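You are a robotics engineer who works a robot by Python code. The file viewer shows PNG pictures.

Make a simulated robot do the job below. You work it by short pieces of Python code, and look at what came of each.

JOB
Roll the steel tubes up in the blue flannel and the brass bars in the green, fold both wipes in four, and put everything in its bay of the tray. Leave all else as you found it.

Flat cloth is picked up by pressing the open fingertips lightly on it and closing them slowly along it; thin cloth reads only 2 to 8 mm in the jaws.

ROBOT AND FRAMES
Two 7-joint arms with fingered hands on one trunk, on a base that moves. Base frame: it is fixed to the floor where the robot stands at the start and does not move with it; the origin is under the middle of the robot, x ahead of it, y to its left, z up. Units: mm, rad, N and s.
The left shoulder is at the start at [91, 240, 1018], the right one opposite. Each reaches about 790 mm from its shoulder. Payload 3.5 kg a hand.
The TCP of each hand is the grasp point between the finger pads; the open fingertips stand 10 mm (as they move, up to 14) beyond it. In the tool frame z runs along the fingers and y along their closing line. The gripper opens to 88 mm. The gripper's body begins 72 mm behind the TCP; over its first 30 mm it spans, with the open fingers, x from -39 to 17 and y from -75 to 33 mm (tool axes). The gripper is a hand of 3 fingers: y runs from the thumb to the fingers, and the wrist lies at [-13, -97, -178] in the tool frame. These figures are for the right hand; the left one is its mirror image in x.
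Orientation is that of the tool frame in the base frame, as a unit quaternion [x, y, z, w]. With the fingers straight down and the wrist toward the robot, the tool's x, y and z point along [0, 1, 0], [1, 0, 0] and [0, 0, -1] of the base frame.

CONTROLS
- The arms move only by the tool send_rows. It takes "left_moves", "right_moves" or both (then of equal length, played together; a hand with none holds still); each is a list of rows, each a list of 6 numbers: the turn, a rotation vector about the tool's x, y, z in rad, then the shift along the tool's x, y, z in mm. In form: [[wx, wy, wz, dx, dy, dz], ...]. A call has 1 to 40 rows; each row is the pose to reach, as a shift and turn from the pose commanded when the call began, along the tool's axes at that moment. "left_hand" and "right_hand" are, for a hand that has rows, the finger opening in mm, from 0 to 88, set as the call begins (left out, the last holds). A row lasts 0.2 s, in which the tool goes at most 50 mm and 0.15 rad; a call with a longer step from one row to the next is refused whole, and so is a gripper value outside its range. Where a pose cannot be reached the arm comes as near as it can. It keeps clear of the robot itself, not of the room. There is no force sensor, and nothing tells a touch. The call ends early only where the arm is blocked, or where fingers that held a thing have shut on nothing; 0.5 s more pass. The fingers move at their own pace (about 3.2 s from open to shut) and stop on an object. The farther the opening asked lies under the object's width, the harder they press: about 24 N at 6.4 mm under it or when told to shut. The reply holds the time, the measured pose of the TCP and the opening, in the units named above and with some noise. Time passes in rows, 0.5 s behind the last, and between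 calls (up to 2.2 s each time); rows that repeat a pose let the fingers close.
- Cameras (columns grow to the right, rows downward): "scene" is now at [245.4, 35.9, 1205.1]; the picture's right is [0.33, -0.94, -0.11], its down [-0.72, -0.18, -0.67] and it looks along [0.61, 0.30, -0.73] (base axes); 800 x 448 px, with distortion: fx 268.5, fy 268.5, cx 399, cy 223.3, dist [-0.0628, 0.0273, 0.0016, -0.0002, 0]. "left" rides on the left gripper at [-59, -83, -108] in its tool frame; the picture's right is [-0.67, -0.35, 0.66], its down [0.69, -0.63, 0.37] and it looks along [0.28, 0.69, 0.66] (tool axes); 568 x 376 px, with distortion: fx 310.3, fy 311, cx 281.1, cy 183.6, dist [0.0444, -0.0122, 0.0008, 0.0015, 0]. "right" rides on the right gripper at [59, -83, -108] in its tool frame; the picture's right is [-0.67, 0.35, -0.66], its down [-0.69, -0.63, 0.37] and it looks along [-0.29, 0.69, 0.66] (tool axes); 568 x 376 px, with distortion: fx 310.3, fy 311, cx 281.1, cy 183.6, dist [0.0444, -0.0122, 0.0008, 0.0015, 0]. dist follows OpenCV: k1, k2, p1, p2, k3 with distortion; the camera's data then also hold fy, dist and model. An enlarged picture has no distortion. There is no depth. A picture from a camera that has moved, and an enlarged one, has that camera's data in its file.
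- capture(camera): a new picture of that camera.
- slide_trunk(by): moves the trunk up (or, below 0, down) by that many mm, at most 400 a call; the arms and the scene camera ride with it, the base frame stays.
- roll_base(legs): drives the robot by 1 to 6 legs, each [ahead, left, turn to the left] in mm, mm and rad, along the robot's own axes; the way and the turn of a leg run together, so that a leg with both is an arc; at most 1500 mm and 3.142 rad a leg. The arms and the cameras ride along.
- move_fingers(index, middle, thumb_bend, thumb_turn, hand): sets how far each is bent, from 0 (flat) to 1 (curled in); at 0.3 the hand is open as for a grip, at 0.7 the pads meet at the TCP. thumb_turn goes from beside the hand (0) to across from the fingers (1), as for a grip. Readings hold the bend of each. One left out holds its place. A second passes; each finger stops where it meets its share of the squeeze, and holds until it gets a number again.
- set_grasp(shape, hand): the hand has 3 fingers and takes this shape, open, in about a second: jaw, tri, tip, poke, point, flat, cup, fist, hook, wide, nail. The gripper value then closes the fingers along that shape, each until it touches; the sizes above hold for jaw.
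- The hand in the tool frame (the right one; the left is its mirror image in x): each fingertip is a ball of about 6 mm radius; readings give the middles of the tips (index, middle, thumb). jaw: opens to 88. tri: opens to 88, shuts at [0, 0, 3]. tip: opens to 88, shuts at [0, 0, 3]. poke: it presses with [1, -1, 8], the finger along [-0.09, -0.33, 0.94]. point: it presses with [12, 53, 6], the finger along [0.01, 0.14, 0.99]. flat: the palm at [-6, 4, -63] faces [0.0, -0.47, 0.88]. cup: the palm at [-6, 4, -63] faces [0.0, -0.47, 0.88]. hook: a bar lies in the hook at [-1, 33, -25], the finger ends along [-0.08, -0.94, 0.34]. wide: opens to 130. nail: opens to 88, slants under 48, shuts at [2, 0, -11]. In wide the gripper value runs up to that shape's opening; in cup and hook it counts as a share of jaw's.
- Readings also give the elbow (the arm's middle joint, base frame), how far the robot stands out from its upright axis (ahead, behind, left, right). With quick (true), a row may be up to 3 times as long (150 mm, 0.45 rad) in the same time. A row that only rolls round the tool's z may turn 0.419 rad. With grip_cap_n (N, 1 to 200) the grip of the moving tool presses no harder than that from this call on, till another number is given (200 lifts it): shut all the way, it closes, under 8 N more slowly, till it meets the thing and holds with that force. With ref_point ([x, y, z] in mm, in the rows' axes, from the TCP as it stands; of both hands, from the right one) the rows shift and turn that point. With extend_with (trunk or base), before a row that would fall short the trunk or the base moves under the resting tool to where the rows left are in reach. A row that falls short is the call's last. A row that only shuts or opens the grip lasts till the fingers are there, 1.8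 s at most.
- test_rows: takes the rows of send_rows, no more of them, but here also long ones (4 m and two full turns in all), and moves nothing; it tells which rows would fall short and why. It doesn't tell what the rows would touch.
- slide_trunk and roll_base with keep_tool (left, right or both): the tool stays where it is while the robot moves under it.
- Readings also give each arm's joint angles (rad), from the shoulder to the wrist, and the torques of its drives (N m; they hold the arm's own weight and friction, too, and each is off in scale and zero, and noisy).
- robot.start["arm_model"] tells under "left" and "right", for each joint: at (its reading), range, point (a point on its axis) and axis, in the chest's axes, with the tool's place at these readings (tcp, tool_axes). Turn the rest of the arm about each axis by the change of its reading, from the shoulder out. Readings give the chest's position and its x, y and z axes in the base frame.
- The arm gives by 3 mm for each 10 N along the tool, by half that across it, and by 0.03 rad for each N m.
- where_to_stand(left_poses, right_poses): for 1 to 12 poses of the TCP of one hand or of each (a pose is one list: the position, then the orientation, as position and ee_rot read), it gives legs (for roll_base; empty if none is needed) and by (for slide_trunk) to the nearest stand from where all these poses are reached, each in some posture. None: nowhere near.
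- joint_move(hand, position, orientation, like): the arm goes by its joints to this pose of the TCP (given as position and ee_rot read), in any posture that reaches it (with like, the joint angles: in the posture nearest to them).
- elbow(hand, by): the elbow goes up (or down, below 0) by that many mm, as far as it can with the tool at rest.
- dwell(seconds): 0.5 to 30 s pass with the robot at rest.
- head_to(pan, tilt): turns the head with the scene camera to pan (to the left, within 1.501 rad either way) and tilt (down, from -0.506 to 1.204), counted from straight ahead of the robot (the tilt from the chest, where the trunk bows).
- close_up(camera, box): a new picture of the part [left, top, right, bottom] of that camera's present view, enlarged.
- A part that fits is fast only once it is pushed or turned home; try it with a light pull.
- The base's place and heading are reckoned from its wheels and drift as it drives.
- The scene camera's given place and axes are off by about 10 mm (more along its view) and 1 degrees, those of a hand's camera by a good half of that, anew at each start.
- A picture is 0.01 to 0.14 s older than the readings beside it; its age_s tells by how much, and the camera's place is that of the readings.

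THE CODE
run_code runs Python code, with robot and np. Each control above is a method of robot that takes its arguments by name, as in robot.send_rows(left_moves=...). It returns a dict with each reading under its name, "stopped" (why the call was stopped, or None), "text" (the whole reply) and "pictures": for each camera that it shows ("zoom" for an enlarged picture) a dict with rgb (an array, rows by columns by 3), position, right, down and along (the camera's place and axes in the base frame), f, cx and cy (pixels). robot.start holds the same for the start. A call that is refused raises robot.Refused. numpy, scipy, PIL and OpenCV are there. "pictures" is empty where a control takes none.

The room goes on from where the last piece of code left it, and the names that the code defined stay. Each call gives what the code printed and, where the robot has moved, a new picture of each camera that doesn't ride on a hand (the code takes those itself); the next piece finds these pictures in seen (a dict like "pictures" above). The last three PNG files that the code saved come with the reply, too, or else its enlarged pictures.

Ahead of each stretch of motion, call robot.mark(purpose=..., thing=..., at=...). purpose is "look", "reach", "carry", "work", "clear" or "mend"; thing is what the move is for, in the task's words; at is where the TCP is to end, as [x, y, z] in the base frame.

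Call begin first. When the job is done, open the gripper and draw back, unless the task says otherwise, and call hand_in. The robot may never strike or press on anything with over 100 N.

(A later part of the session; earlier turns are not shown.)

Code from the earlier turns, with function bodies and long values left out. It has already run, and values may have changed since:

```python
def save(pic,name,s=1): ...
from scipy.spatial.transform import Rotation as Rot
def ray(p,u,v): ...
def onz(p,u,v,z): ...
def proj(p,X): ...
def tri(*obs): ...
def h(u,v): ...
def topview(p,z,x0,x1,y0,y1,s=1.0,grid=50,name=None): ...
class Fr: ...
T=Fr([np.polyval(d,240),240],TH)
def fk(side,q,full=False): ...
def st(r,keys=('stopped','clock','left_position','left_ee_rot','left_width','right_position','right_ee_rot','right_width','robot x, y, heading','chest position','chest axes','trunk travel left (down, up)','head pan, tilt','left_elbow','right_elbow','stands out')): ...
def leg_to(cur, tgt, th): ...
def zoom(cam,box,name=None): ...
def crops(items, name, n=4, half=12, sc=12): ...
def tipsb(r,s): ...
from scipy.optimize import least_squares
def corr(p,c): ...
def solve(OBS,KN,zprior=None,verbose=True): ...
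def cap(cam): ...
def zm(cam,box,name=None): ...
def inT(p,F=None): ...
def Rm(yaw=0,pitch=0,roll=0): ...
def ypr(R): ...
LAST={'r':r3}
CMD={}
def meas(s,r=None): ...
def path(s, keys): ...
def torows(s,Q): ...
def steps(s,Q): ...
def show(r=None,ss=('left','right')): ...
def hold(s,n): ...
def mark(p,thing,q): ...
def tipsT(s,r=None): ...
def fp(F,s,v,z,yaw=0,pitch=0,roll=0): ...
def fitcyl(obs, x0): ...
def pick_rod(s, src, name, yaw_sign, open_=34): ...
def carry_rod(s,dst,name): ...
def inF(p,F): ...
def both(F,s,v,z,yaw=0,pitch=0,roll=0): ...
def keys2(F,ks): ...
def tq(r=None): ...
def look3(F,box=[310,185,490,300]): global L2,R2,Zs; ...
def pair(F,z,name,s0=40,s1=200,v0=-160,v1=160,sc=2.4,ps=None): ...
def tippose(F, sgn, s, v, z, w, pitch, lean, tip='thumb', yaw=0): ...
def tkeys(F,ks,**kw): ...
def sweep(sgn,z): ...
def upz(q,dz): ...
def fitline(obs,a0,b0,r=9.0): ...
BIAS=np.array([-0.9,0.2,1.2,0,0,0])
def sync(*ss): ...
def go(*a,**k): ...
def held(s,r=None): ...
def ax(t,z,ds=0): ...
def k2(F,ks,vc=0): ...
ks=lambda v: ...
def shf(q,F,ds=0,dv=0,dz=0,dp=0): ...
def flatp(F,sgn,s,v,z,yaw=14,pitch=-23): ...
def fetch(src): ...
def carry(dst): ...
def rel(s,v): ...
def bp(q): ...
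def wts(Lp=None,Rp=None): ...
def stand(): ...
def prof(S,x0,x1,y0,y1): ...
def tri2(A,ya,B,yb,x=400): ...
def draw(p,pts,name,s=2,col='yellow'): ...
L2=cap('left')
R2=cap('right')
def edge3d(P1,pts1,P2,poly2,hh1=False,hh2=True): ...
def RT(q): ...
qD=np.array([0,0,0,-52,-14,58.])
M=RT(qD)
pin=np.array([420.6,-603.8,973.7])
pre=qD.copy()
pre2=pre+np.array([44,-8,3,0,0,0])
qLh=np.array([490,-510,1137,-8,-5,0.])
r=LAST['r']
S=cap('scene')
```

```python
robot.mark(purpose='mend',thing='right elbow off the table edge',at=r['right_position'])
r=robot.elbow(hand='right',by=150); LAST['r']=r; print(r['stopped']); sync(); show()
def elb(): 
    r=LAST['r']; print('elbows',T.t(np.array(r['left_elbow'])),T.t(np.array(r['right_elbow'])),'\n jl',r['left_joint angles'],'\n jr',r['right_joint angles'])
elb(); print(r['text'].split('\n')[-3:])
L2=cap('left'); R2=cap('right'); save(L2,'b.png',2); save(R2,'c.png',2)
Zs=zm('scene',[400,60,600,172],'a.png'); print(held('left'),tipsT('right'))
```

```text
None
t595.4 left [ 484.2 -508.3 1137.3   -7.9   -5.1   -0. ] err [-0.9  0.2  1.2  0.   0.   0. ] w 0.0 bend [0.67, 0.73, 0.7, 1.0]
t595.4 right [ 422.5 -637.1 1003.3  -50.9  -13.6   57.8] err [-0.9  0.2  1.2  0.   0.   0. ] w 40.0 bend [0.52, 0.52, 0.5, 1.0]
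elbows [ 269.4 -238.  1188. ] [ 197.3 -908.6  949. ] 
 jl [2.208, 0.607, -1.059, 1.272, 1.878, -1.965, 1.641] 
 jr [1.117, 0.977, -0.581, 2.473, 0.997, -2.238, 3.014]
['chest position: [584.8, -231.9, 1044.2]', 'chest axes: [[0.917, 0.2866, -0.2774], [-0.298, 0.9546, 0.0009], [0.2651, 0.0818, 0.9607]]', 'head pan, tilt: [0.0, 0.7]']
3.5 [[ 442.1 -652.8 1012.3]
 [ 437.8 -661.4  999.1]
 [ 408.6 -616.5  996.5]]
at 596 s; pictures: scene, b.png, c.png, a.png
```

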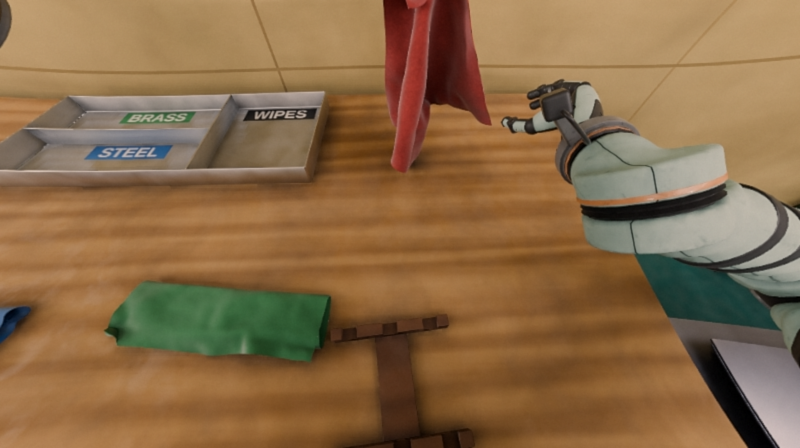

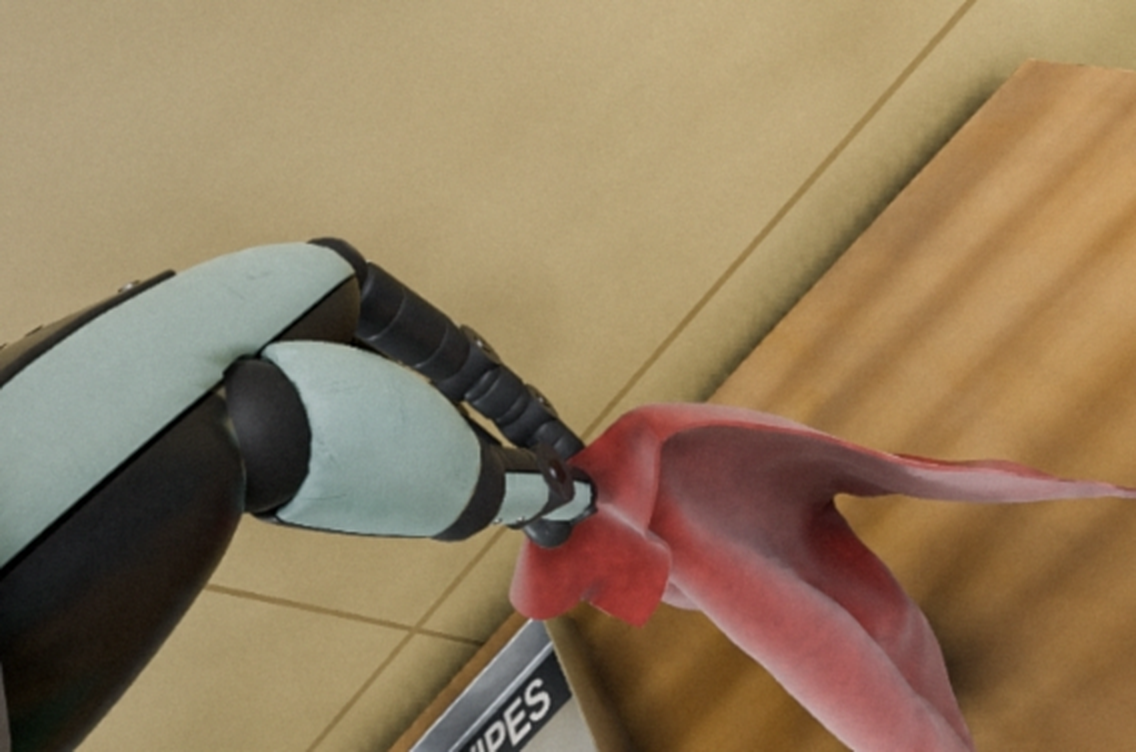

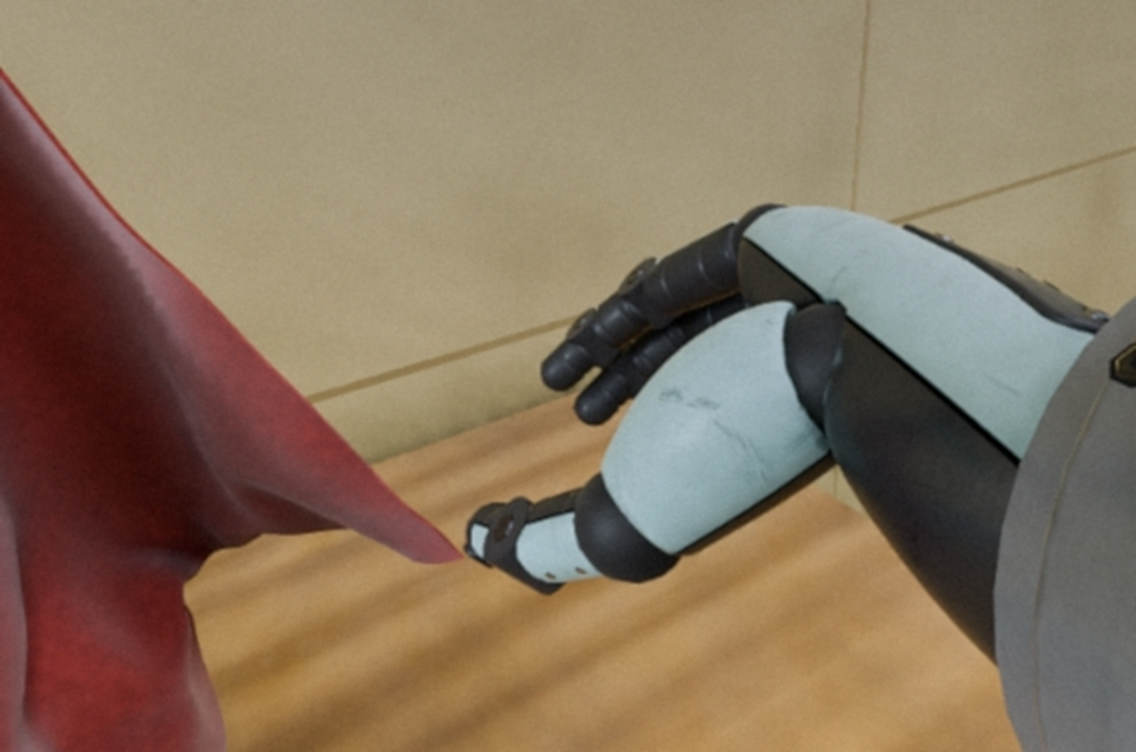

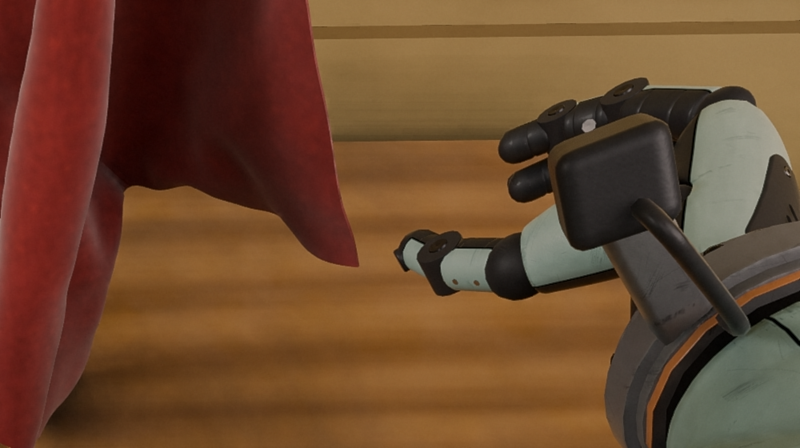

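```python
print(BIAS)
o=fk('right',r['right_joint angles'],True); print([np.round(np.array(x),1).shape for x in o])
def chestT(r=None):
    r=r or LAST['r']; C=np.array(r['chest axes']).T; U,_,V=np.linalg.svd(C); C=U@V
    return T.t(np.array(r['chest position'])), T.R.T@C
def fk2(side,q):
    m=robot.start['arm_model'][side]; R=np.eye(3); t=np.zeros(3); pts=[]
    for i in range(7):
        p=np.array(m['point'][i]); a=np.array(m['axis'][i]); a=a/np.linalg.norm(a)
        pts.append(R@p+t)
        Ri=Rot.from_rotvec(a*(q[i]-m['at'][i])).as_matrix()
        t=R@(p-Ri@p)+t; R=R@Ri
    c,C=chestT()
    return c+C@(R@np.array(m['tcp'])+t), C@R@np.array(m['tool_axes']).T, [c+C@p for p in pts]
p_,R_,pts_=fk2('right',r['right_joint angles']); print(p_,np.round(R_-RT(meas('right')),3),np.array(pts_))
def ik(side,pose,ez=None,q0=None):
    q0=np.array(q0 if q0 is not None else LAST['r'][side+'_joint angles']); Rg=RT(pose)
    def f(q):
        p,R,pts=fk2(side,q); e=[*(p-pose[:3]),*(200*Rot.from_matrix(Rg.T@R).as_rotvec())]
        if ez is not None: e.append(0.3*(pts[3][2]-ez))
        return np.r_[e,0.05*(q-q0)]
    s=least_squares(f,q0); p,R,pts=fk2(side,s.x); return np.round(s.x,2),pts[3],np.linalg.norm(s.fun[:6])
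for o_ in [(-52,-14,58),(-40,-5,50),(-30,0,50),(-30,0,40),(-20,0,50),(-30,10,50),(-40,10,50),(-40,0,65)]:
    for ez in (1000,1060):
        print(o_,ez,*[list(np.round(x,2)) if hasattr(x,'__len__') else round(x,1) for x in ik('right',np.array([462,-600,978,*o_]),ez)])
```

```text
[-0.9  0.2  1.2  0.   0.   0. ]
[(3,), (3, 3), (7, 3), (7, 3)]
[ 419.4 -636.9 1005.5] [[-0.  0. -0.]
 [-0.  0.  0.]
 [ 0. -0.  0.]] [[ -31.4 -648.8 1034.3]
 [ -12.1 -713.1 1039.6]
 [  44.5 -777.  1009.8]
 [ 199.1 -909.3  947.6]
 [ 227.2 -825.4  984.8]
 [ 225.5 -648.1 1064.5]
 [ 278.1 -653.8 1049.6]]
(-52, -14, 58) 1000 [np.float64(1.39), np.float64(1.0), np.float64(-1.0), np.float64(2.29), np.float64(0.89), np.float64(-2.11), np.float64(3.21)] [np.float64(231.45), np.float64(-889.78), np.float64(1000.0)] 0.0
(-52, -14, 58) 1060 [np.float64(1.63), np.float64(1.09), np.float64(-1.28), np.float64(2.3), np.float64(0.95), np.float64(-2.04), np.float64(3.39)] [np.float64(234.5), np.float64(-891.34), np.float64(1060.0)] 0.0
(-40, -5, 50) 1000 [np.float64(1.32), np.float64(1.06), np.float64(-0.78), np.float64(2.24), np.float64(1.08), np.float64(-1.81), np.float64(2.83)] [np.float64(214.61), np.float64(-910.43), np.float64(1000.0)] 0.0
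(-40, -5, 50) 1060 [np.float64(1.55), np.float64(1.19), np.float64(-1.07), np.float64(2.25), np.float64(1.07), np.float64(-1.66), np.float64(2.96)] [np.float64(210.97), np.float64(-919.09), np.float64(1060.0)] 0.0
(-30, 0, 50) 1000 [np.float64(1.25), np.float64(1.13), np.float64(-0.68), np.float64(2.19), np.float64(1.16), np.float64(-1.51), np.float64(2.54)] [np.float64(196.5), np.float64(-929.11), np.float64(1000.0)] 0.0
(-30, 0, 50) 1060 [np.float64(1.49), np.float64(1.27), np.float64(-0.99), np.float64(2.2), np.float64(1.12), np.float64(-1.32), np.float64(2.65)] [np.float64(190.39), np.float64(-938.72), np.float64(1060.0)] 0.0
(-30, 0, 40) 1000 [np.float64(1.32), np.float64(1.04), np.float64(-0.65), np.float64(2.13), np.float64(1.35), np.float64(-1.78), np.float64(2.5)] [np.float64(217.51), np.float64(-907.11), np.float64(1000.0)] 0.0
(-30, 0, 40) 1060 [np.float64(1.53), np.float64(1.2), np.float64(-0.94), np.float64(2.14), np.float64(1.34), np.float64(-1.55), np.float64(2.56)] [np.float64(208.68), np.float64(-921.44), np.float64(1060.0)] 0.0
(-20, 0, 50) 1000 [np.float64(1.2), np.float64(1.17), np.float64(-0.63), np.float64(2.13), np.float64(1.23), np.float64(-1.26), np.float64(2.24)] [np.float64(183.59), np.float64(-940.67), np.float64(1000.0)] 0.0
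(-20, 0, 50) 1060 [np.float64(1.44), np.float64(1.33), np.float64(-0.96), np.float64(2.14), np.float64(1.17), np.float64(-1.05), np.float64(2.34)] [np.float64(176.89), np.float64(-949.79), np.float64(1060.0)] 0.0
(-30, 10, 50) 1000 [np.float64(1.26), np.float64(1.12), np.float64(-0.62), np.float64(2.11), np.float64(1.36), np.float64(-1.52), np.float64(2.53)] [np.float64(199.15), np.float64(-926.56), np.float64(1000.0)] 0.0
(-30, 10, 50) 1060 [np.float64(1.48), np.float64(1.27), np.float64(-0.94), np.float64(2.13), np.float64(1.33), np.float64(-1.29), np.float64(2.59)] [np.float64(190.5), np.float64(-938.61), np.float64(1060.0)] 0.0
(-40, 10, 50) 1000 [np.float64(1.31), np.float64(1.06), np.float64(-0.67), np.float64(2.16), np.float64(1.33), np.float64(-1.75), np.float64(2.82)] [np.float64(212.43), np.float64(-912.84), np.float64(1000.0)] 0.0
(-40, 10, 50) 1060 [np.float64(1.52), np.float64(1.21), np.float64(-0.96), np.float64(2.17), np.float64(1.31), np.float64(-1.53), np.float64(2.89)] [np.float64(204.6), np.float64(-925.55), np.float64(1060.0)] 0.0
(-40, 0, 65) 1000 [np.float64(1.24), np.float64(1.16), np.float64(-0.84), np.float64(2.29), np.float64(0.79), np.float64(-1.49), np.float64(3.01)] [np.float64(190.32), np.float64(-934.83), np.float64(1000.0)] 0.0
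(-40, 0, 65) 1060 [np.float64(1.51), np.float64(1.28), np.float64(-1.17), np.float64(2.3), np.float64(0.75), np.float64(-1.39), np.float64(3.19)] [np.float64(191.46), np.float64(-937.81), np.float64(1060.0)] 0.0
at 596 s; pictures: none, as the robot has not moved
```

```python
BIAS=np.zeros(6); sync(); print(CMD)
B=inT(R2); Z=inT(Zs)
Dc=tri((Z,358,266),(B,*h(465,557))); print(Dc)
e1=edge3d(Z,[(350,230),(338,185),(328,120)],B,[(465,557),(420,515),(380,475),(330,420),(260,355),(200,295),(130,228)])
e2=edge3d(Z,[(330,262),(300,240),(277,214),(220,202)],B,[(465,557),(440,563),(410,558),(350,528),(290,533),(250,540),(215,548)])
```

```text
{'left': array([ 484.2, -508.3, 1137.3,   -7.9,   -5.1,   -0. ]), 'right': array([ 422.5, -637.1, 1003.3,  -50.9,  -13.6,   57.8])}
(array([ 452.8, -616.5,  956.6]), [0.1, 0.1])
(350, 230) (array([ 453.3, -609.1,  972.2]), [0.0, 0.0])
(338, 185) (array([ 458.4, -601.5,  987.6]), [0.0, 0.0])
(328, 120) (array([ 460.6, -592.1, 1011.2]), [0.0, 0.0])
(330, 262) (array([ 463.4, -609.2,  950.5]), [0.0, 0.0])
(300, 240) (array([ 475.3, -598.7,  952.4]), [0.0, 0.0])
(277, 214) (array([ 485.9, -590.1,  957.1]), [0.0, 0.0])
(220, 202) (array([ 543.7, -580.2,  924.1]), [0.0, 0.0])
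at 596 s; pictures: none, as the robot has not moved
```

```python
qD=np.array([0,0,0,-34,-3,48.]); M=RT(qD)
pin=np.array([468.1,-598.1,972]); qD[:3]=pin-2*M[:,2]
mark('reach','red wipe',qD)
r=go(R=[(4,[436,-619,992,-38,-5.5,50]),(5,qD)]); elb()
L2=cap('left'); R2=cap('right'); save(L2,'b.png',2); save(R2,'c.png',2)
Zs=zm('scene',[400,60,600,172],'a.png'); print(held('left'),tipsT('right'))
```

```text
t598.0 right [ 466.4 -598.6  973.4  -34.    -2.9   48.1] err [-0.8  0.7  0.1  0.   0.1  0.1] w 40.0 bend [0.52, 0.52, 0.5, 1.0]
elbows [ 269.3 -238.1 1187. ] [ 209.2 -885.2  931. ] 
 jl [2.208, 0.607, -1.059, 1.272, 1.878, -1.965, 1.641] 
 jr [1.115, 0.864, -0.457, 2.197, 1.129, -1.873, 2.513]
3.5 [[ 491.  -608.3  976.7]
 [ 486.  -618.1  964.7]
 [ 446.4 -582.6  971. ]]
at 598 s; pictures: scene, b.png, c.png, a.png
```

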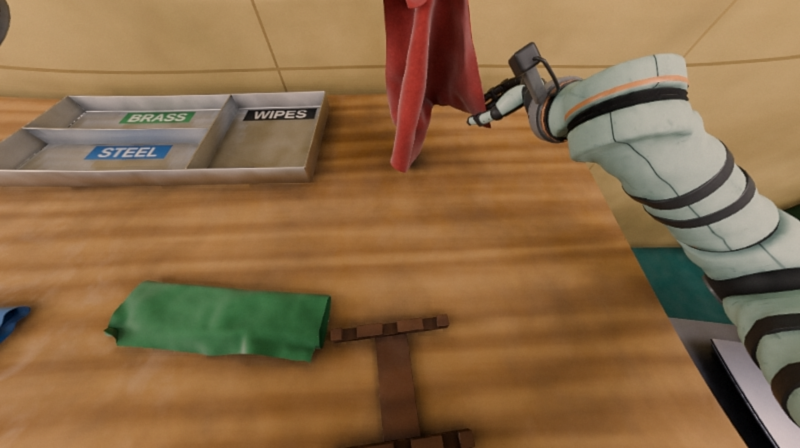

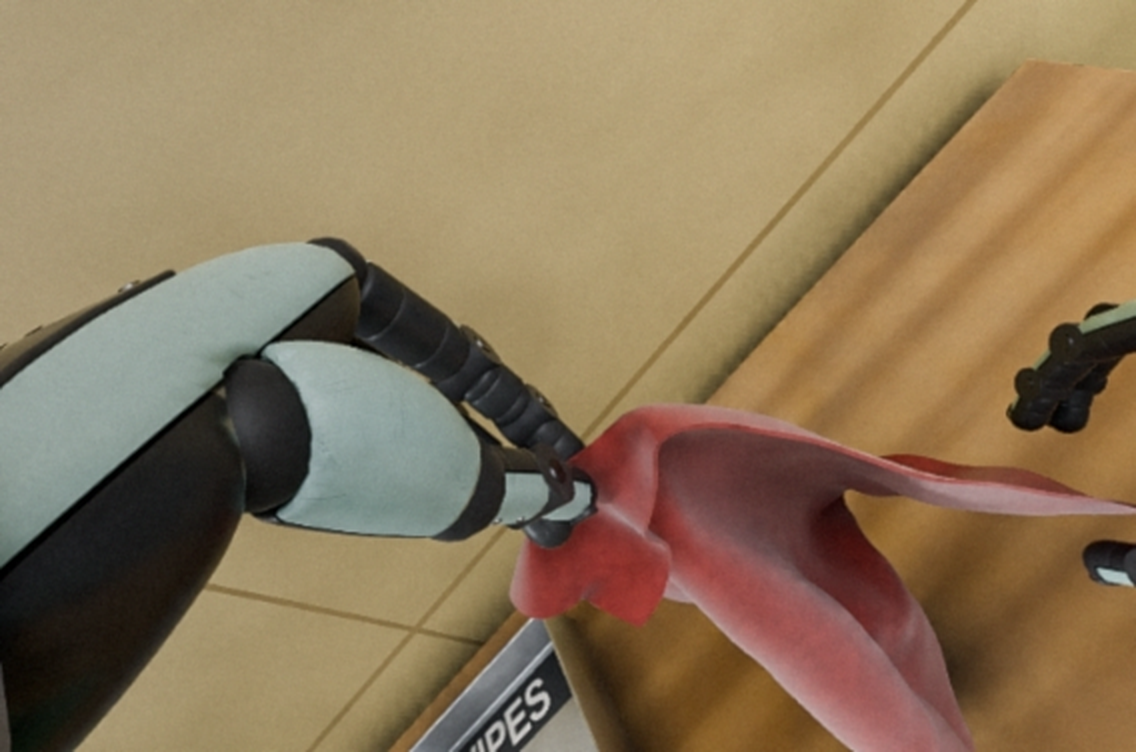

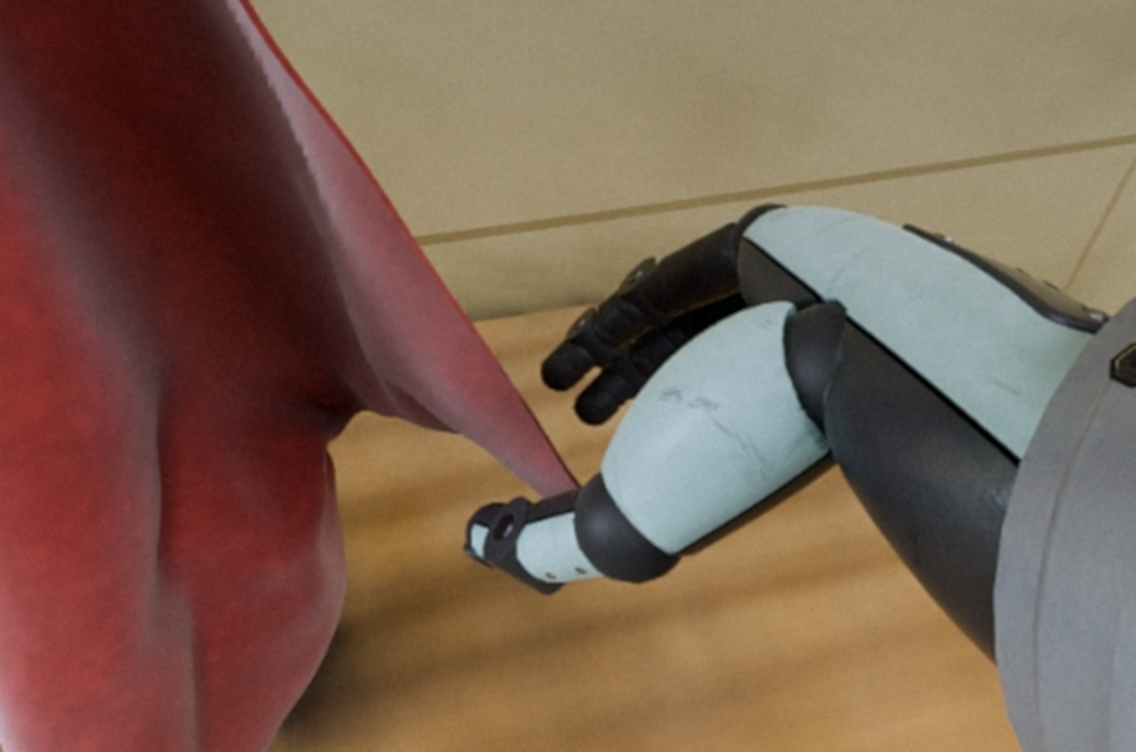

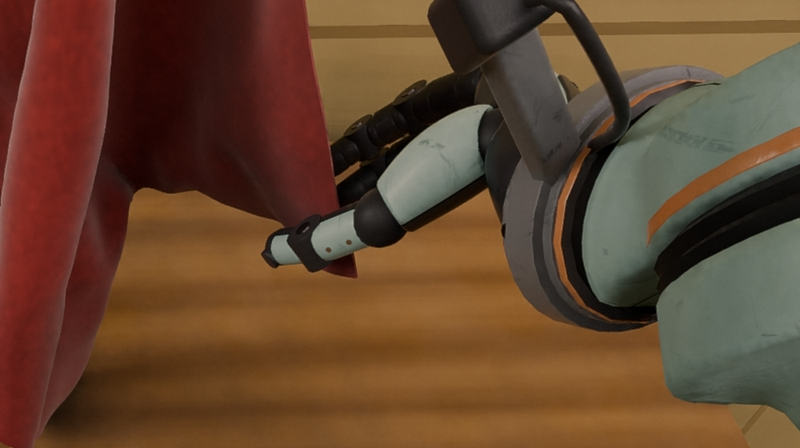

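```python
q2=qD.copy(); q2[:3]+=np.array([0.5,2.5,0.5])
r=go(R=[(4,q2),(5,q2)],rh=0,grip_cap_n=20); print(held('right'),r['right_fingertips'])
r=robot.elbow(hand='right',by=130); LAST['r']=r; print(r['stopped']); show(); elb()
L2=cap('left'); R2=cap('right'); save(L2,'b.png',2); save(R2,'c.png',2)
Zs=zm('scene',[400,60,600,172],'a.png'); print(held('left'),held('right'))
```

```text
t603.0 right [ 466.6 -596.3  974.   -34.1   -2.9   48. ] err [-1.1  0.5  0.2 -0.1  0.1  0. ] w 0.0 bend [0.71, 0.72, 0.69, 1.0]
8.1 [[5.2, 0.4, 2.7], [-8.3, -0.8, 5.1], [0.0, -8.3, 3.4]]
None
t604.6 left [ 484.  -508.3 1137.    -7.9   -5.1   -0. ] err [-0.2 -0.  -0.3  0.   0.   0. ] w 0.0 bend [0.67, 0.73, 0.7, 1.0]
t604.6 right [ 466.4 -595.8  974.1  -33.9   -2.6   48. ] err [-1.3  1.   0.3  0.1  0.4  0. ] w 0.0 bend [0.71, 0.71, 0.7, 1.0]
elbows [ 269.4 -238.  1188. ] [ 202.5 -925.  1059. ] 
 jl [2.204, 0.607, -1.059, 1.274, 1.876, -1.963, 1.641] 
 jr [1.517, 1.215, -1.018, 2.211, 1.11, -1.494, 2.761]
3.5 8.6
at 605 s; pictures: scene, b.png, c.png, a.png
```

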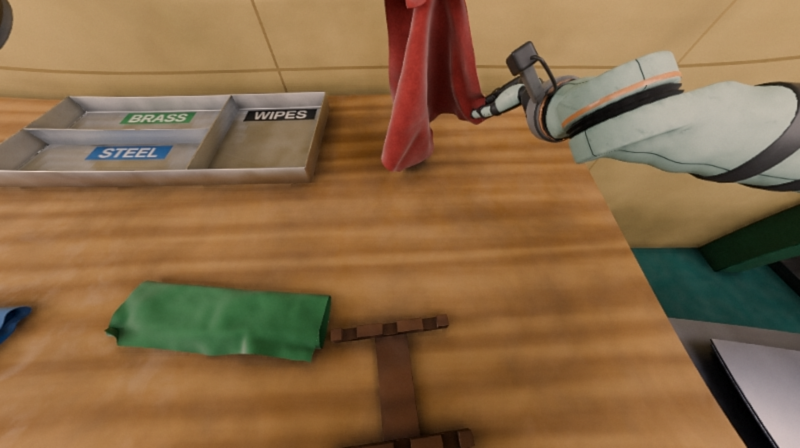

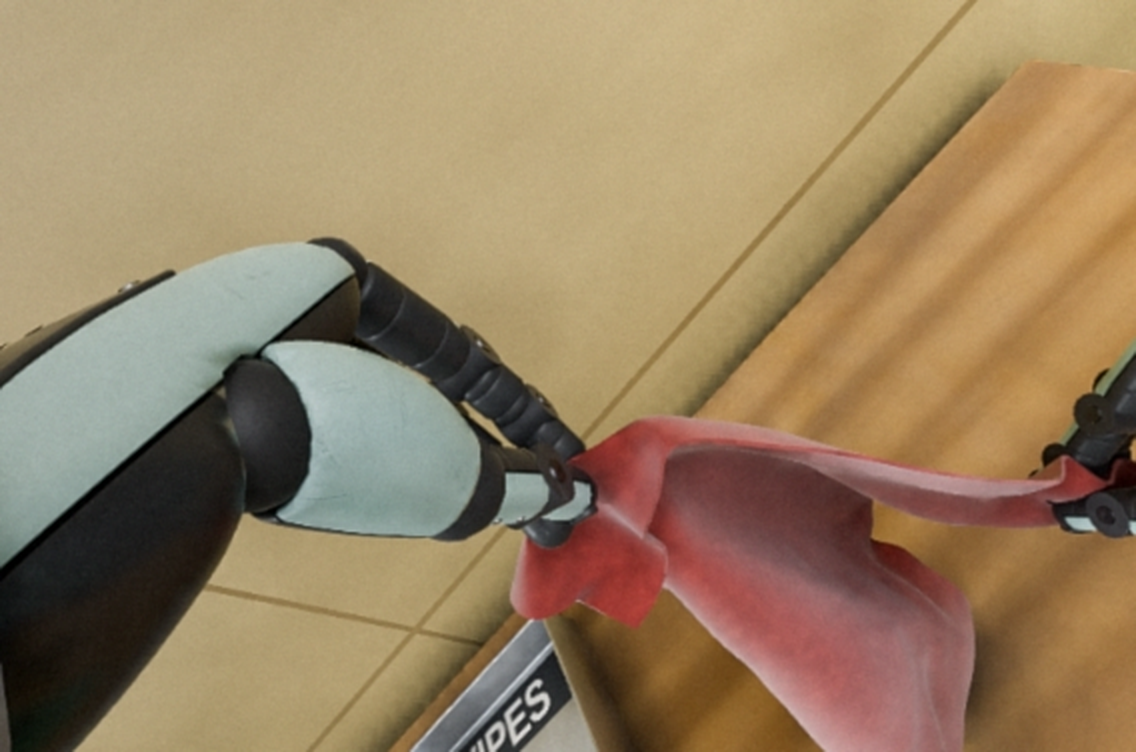

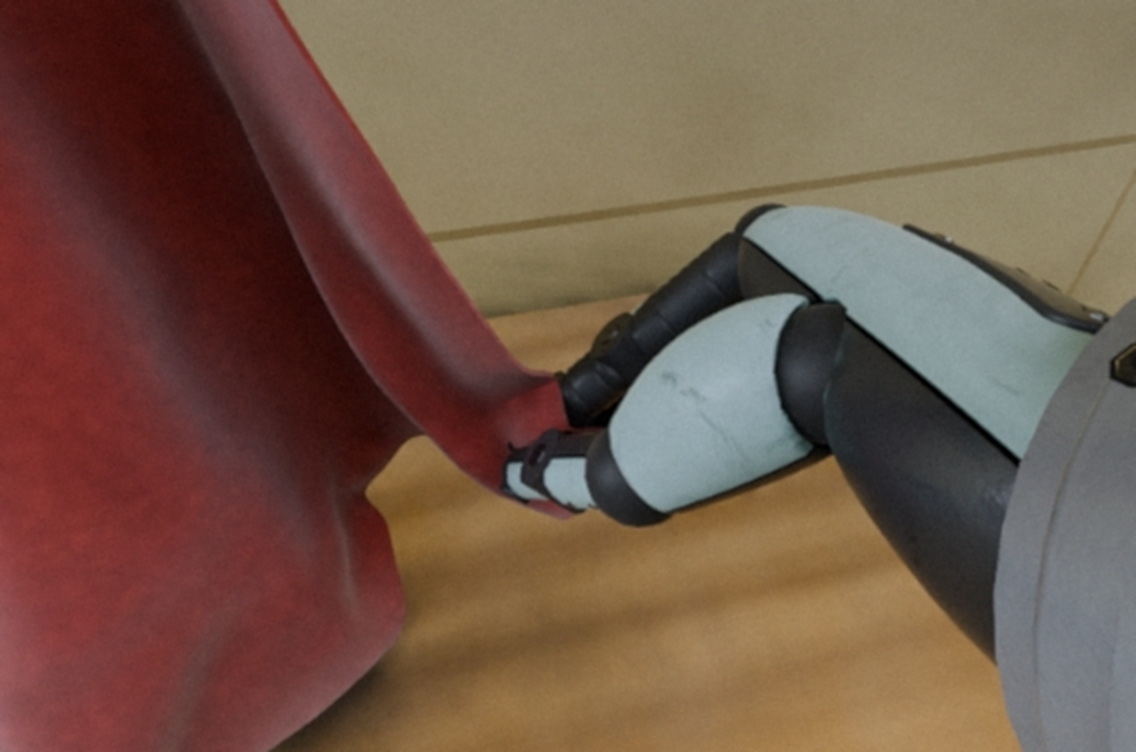

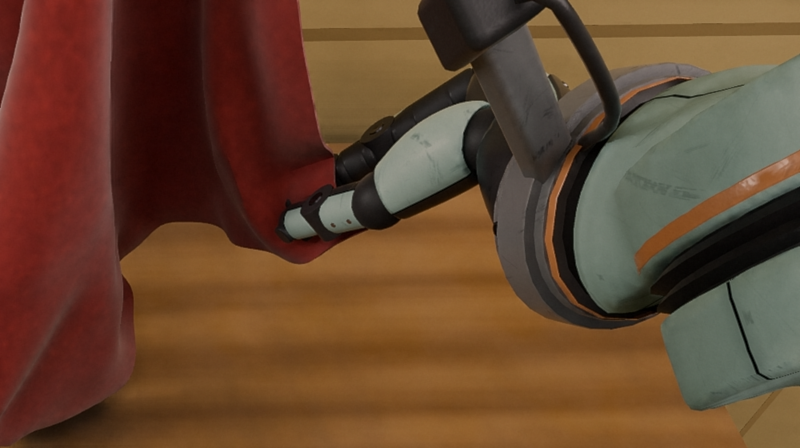

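```python
Lk=[(5,[465,-495,1137,-7,-5,0]),(5,[420,-470,1138,-5,-5,0]),(6,[375,-452,1138,-4,-5,0])]
rel=[(-8,-148,-112),(0,-181,-45),(0,-190,0)]; ori=[(-22,-3,33),(-10,-4,15),(0,-4,0)]
Rk=[(n,[*(np.array(l[:3])+d),*o]) for (n,l),d,o in zip(Lk,rel,ori)]
mark('work','red wipe',Rk[-1][1])
r=go(L=Lk,R=Rk); elb(); print(held('left'),held('right'))
L2=cap('left'); R2=cap('right'); save(L2,'b.png',2); save(R2,'c.png',2)
Zs=zm('scene',[240,0,700,258],'a.png')
```

```text
t608.8 left [ 374.7 -452.2 1138.4   -4.1   -4.9   -0.1] err [-0.3 -0.2  0.4 -0.1  0.1 -0.1] w 0.0 bend [0.67, 0.73, 0.7, 1.0]
t608.8 right [ 374.1 -641.1 1139.     0.1   -3.8   -0.1] err [-0.9  0.9  1.   0.1  0.2 -0.1] w 0.0 bend [0.71, 0.72, 0.7, 1.0]
elbows [ 231.8 -156.4 1228. ] [ 174.5 -901.2 1198. ] 
 jl [2.325, 0.918, -1.154, 1.813, 2.183, -2.073, 2.056] 
 jr [2.189, 1.297, -1.054, 1.963, 2.248, -2.072, 1.857]
3.5 7.5
at 610 s; pictures: scene, b.png, c.png, a.png
```

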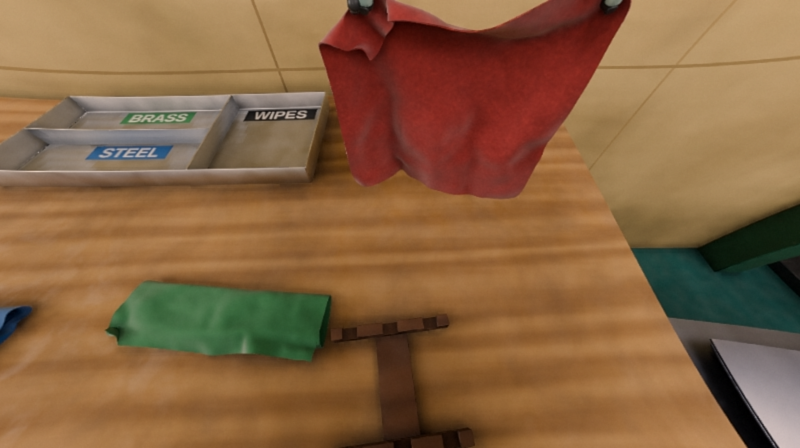

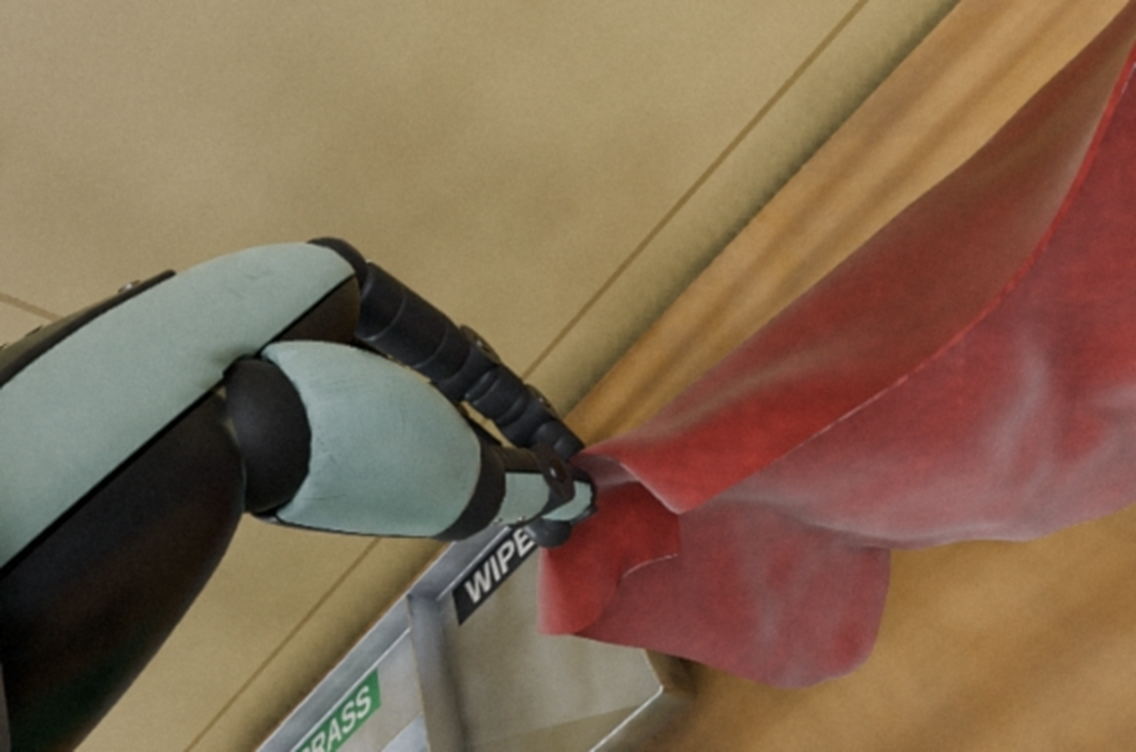

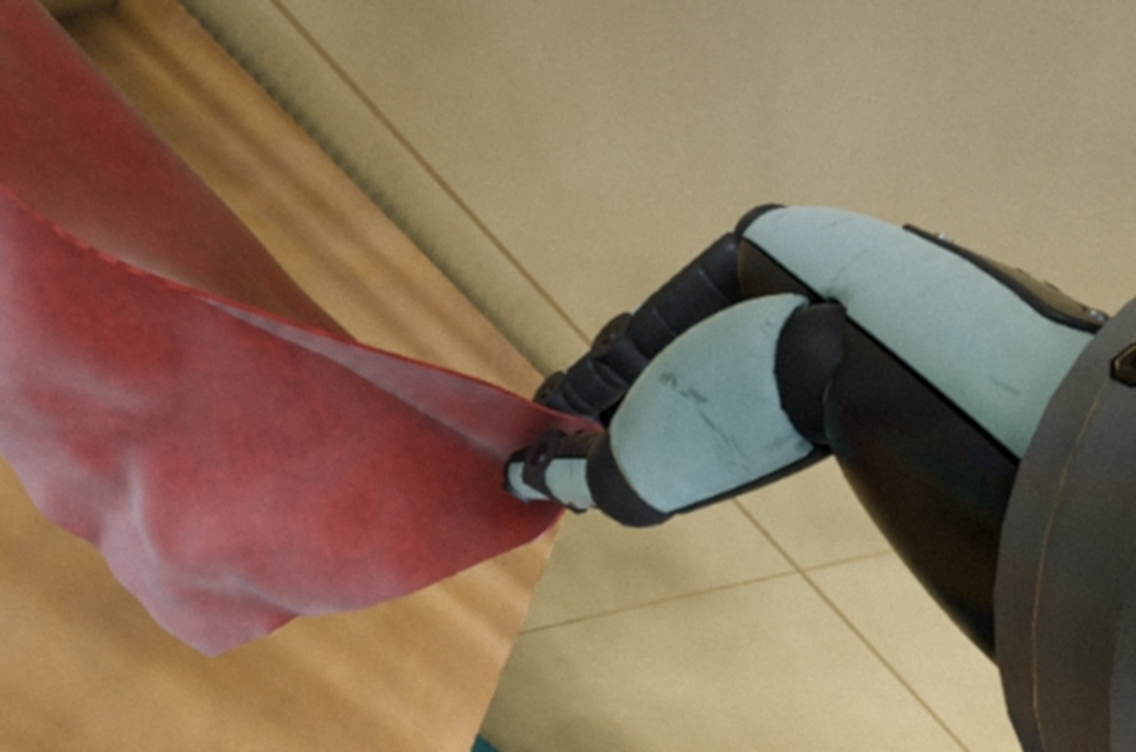

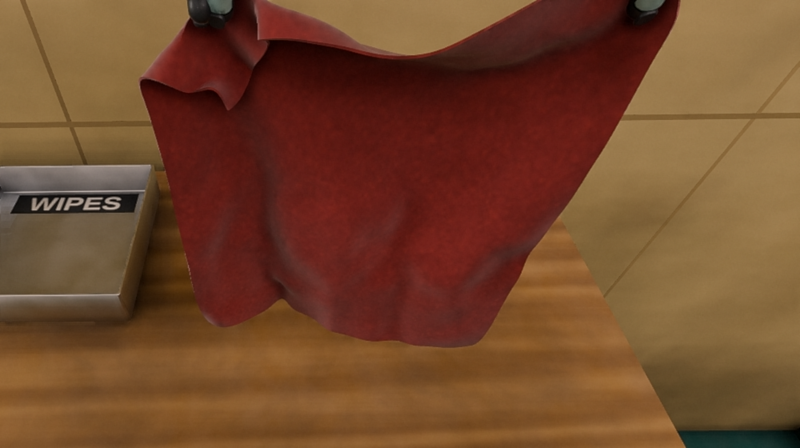

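```python
show(); print(held('left'),held('right'))
L2=cap('left'); R2=cap('right'); Zs=zm('scene',[300,110,560,256],'a.png')
save(L2,'b.png',2); save(R2,'c.png',2)
```

```text
t608.8 left [ 374.7 -452.2 1138.4   -4.1   -4.9   -0.1] err [-0.3 -0.2  0.4 -0.1  0.1 -0.1] w 0.0 bend [0.67, 0.73, 0.7, 1.0]
t608.8 right [ 374.1 -641.1 1139.     0.1   -3.8   -0.1] err [-0.9  0.9  1.   0.1  0.2 -0.1] w 0.0 bend [0.71, 0.72, 0.7, 1.0]
3.5 7.5
at 610 s; pictures: a.png, b.png, c.png
```

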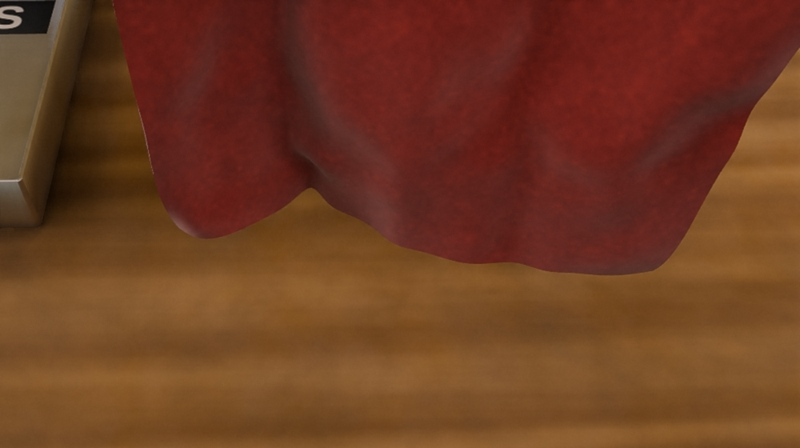

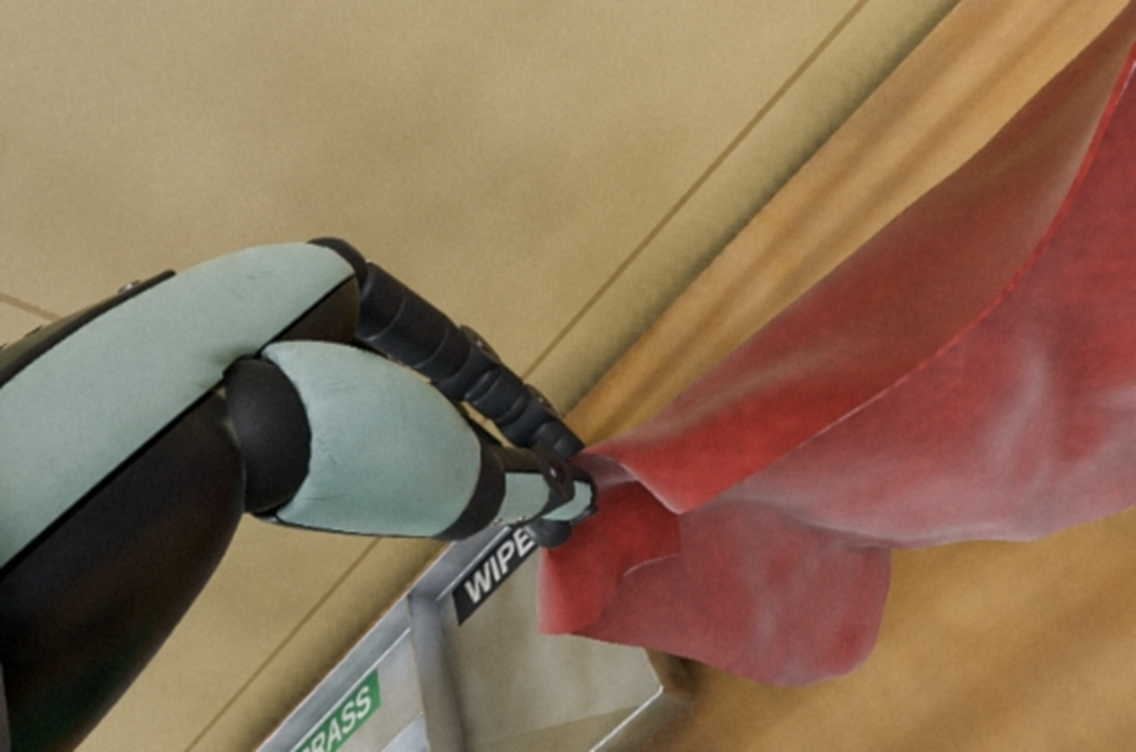

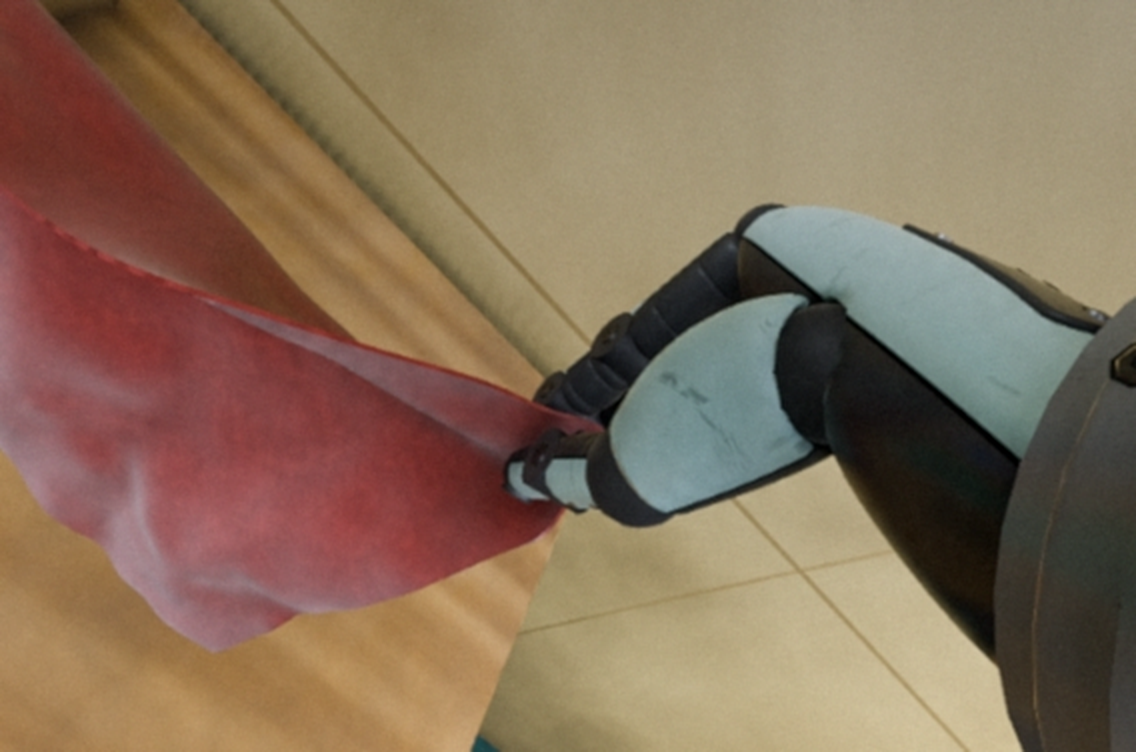

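```python
def two(ks,vc=-547,sep=195,du=0,dz=0):
    Lk=[(n,[u+du,vc+sep/2,z+dz,-3,p,0]) for n,u,z,p in ks]; Rk=[(n,[u,vc-sep/2,z,0,p,0]) for n,u,z,p in ks]
    return Lk,Rk
Lk,Rk=two([(9,550,1142,-20),(3,555,1118,-20),(8,455,1005,-16)],du=0,dz=-10)
Lk[-1][1][0]+=6
mark('work','red wipe',Rk[-1][1])
print(ik('left',np.array(Lk[0][1]),1180))
r=go(L=Lk,R=Rk); elb(); print(held('left'),held('right'))
L2=cap('left'); R2=cap('right'); save(L2,'b.png',2); save(R2,'c.png',2)
Zs=zm('scene',[320,40,600,197],'a.png')
```

```text
(array([ 2.2,  0.8, -1.2,  1.4,  1.5, -1.6,  1.6]), array([ 268.4, -187.8, 1180. ]), np.float64(1.9954949388016098e-05))
t614.5 left [ 460.3 -449.1  994.7   -2.8  -15.8   -0.2] err [-0.7  0.4 -0.3  0.2  0.2 -0.2] w 0.0 bend [0.67, 0.73, 0.7, 1.0]
t614.5 right [ 453.8 -643.2 1004.8    0.1  -15.8    0.1] err [-1.2  1.3 -0.2  0.1  0.2  0.1] w 0.0 bend [0.71, 0.71, 0.7, 1.0]
elbows [ 278.5 -145.3 1110. ] [ 203.4 -919.  1102. ] 
 jl [1.892, 0.852, -1.166, 1.948, 1.484, -1.897, 2.063] 
 jr [1.714, 1.25, -1.007, 2.128, 1.494, -1.735, 1.815]
4.5 6.5
at 615 s; pictures: scene, b.png, c.png, a.png
```

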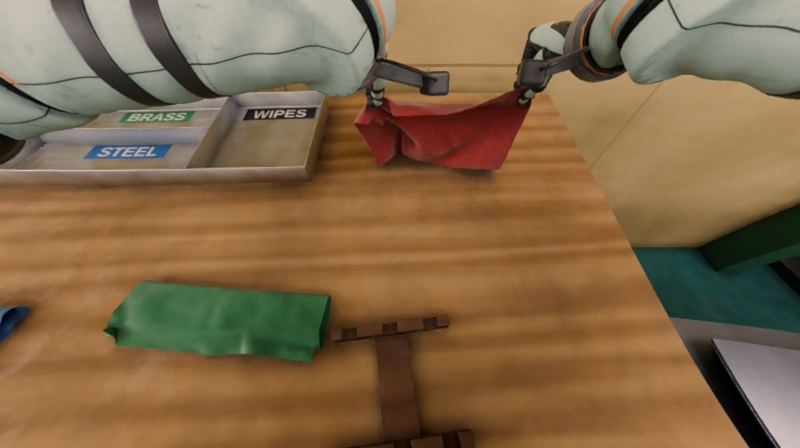

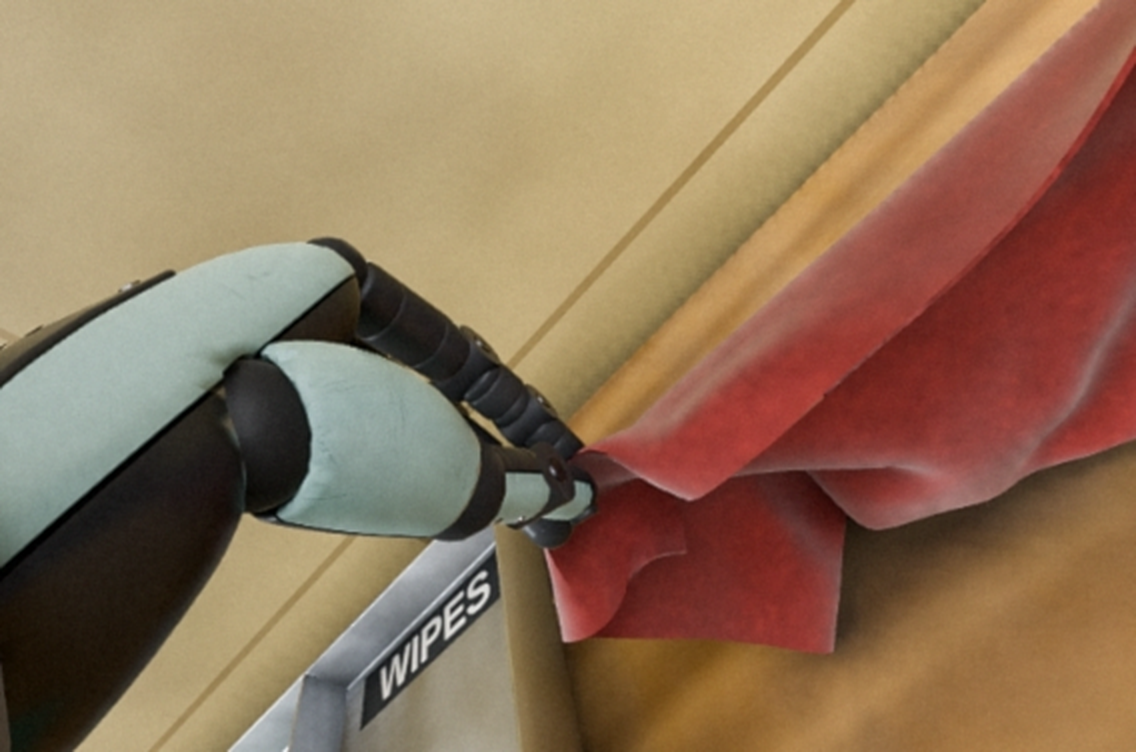

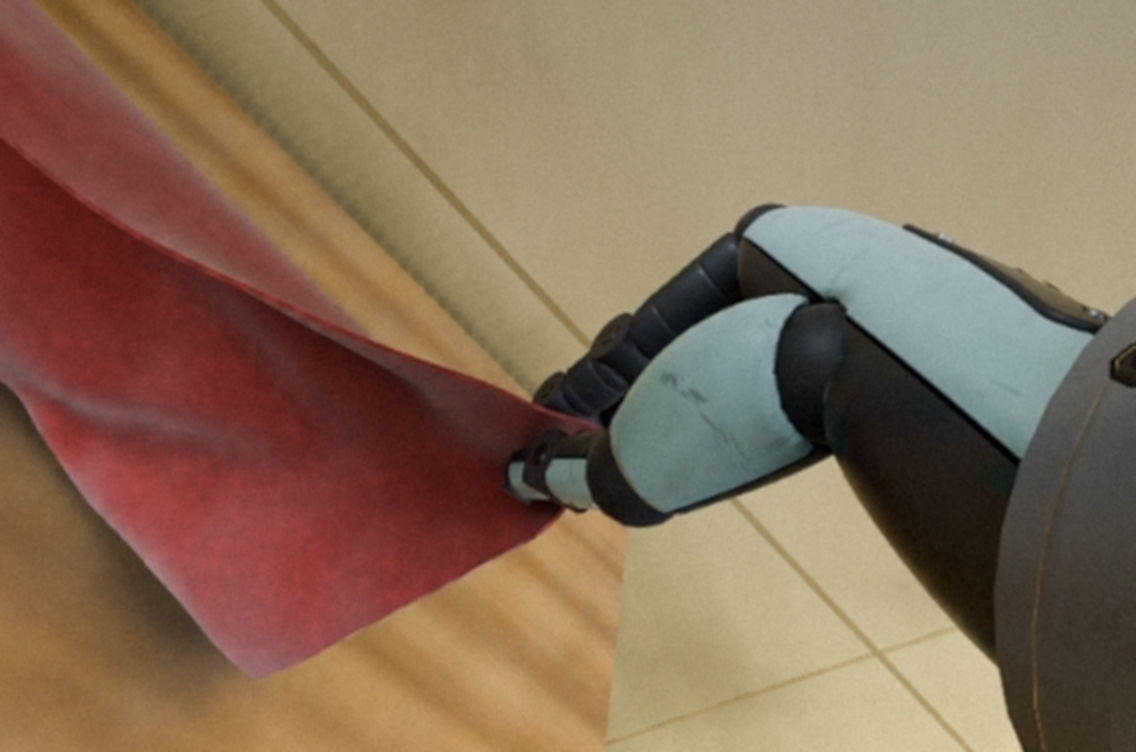

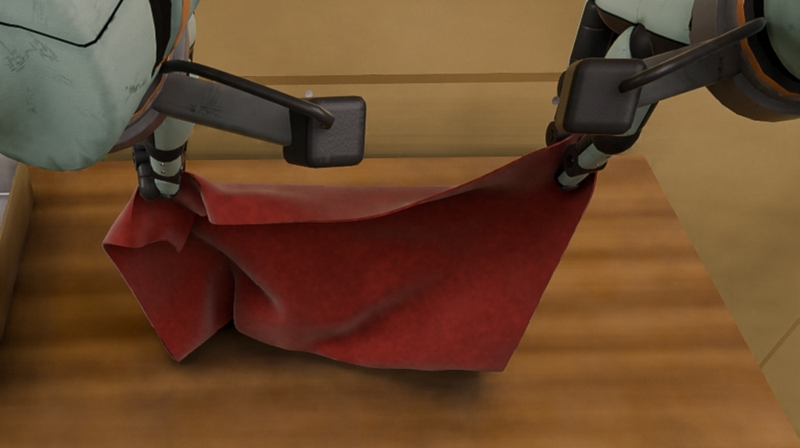

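```python
Lk=[(7,[355,-448,915,-3,-14,0]),(7,[282,-447,874,-3,-12,0])]; Rk=[(7,[345,-645,920,0,-14,0]),(7,[268,-647,874,0,-12,0])]
mark('work','red wipe',Rk[-1][1])
r=go(L=Lk,R=Rk); elb(); print(held('left'),held('right'))
L2=cap('left'); R2=cap('right'); save(L2,'b.png',2); save(R2,'c.png',2)
Zs=zm('scene',[290,110,630,300],'a.png')
```

```text
t616.7 left [ 354.4 -448.3  915.7   -3.   -13.9    0.1] err [72.4 -1.3 41.7  0.  -1.9  0.1] w 0.0 bend [0.67, 0.73, 0.7, 1.0]
t616.7 right [ 356.3 -644.3  929.3    0.   -14.1   -0. ] err [88.3  2.7 55.3  0.  -2.1 -0. ] w 0.0 bend [0.71, 0.71, 0.7, 1.0]
['right hand out of reach, approached as far as the arm can: row 7 (row 7: joint 4 at its end (1 is at the shoulder); short by 16.0 mm and 0.0 rad)']
Traceback (most recent call last):
  File "code219", line 3, in <module>
    r=go(L=Lk,R=Rk); elb(); print(held('left'),held('right'))
  File "code53", line 9, in go
    print([l for l in r['text'].split('\n') if 'reach' in l or 'short' in l]);sync();raise RuntimeError('short')
                                                                                     ^^^^^^^^^^^^^^^^^^^^^^^^^^^
RuntimeError: short
at 617 s; pictures: scene
```

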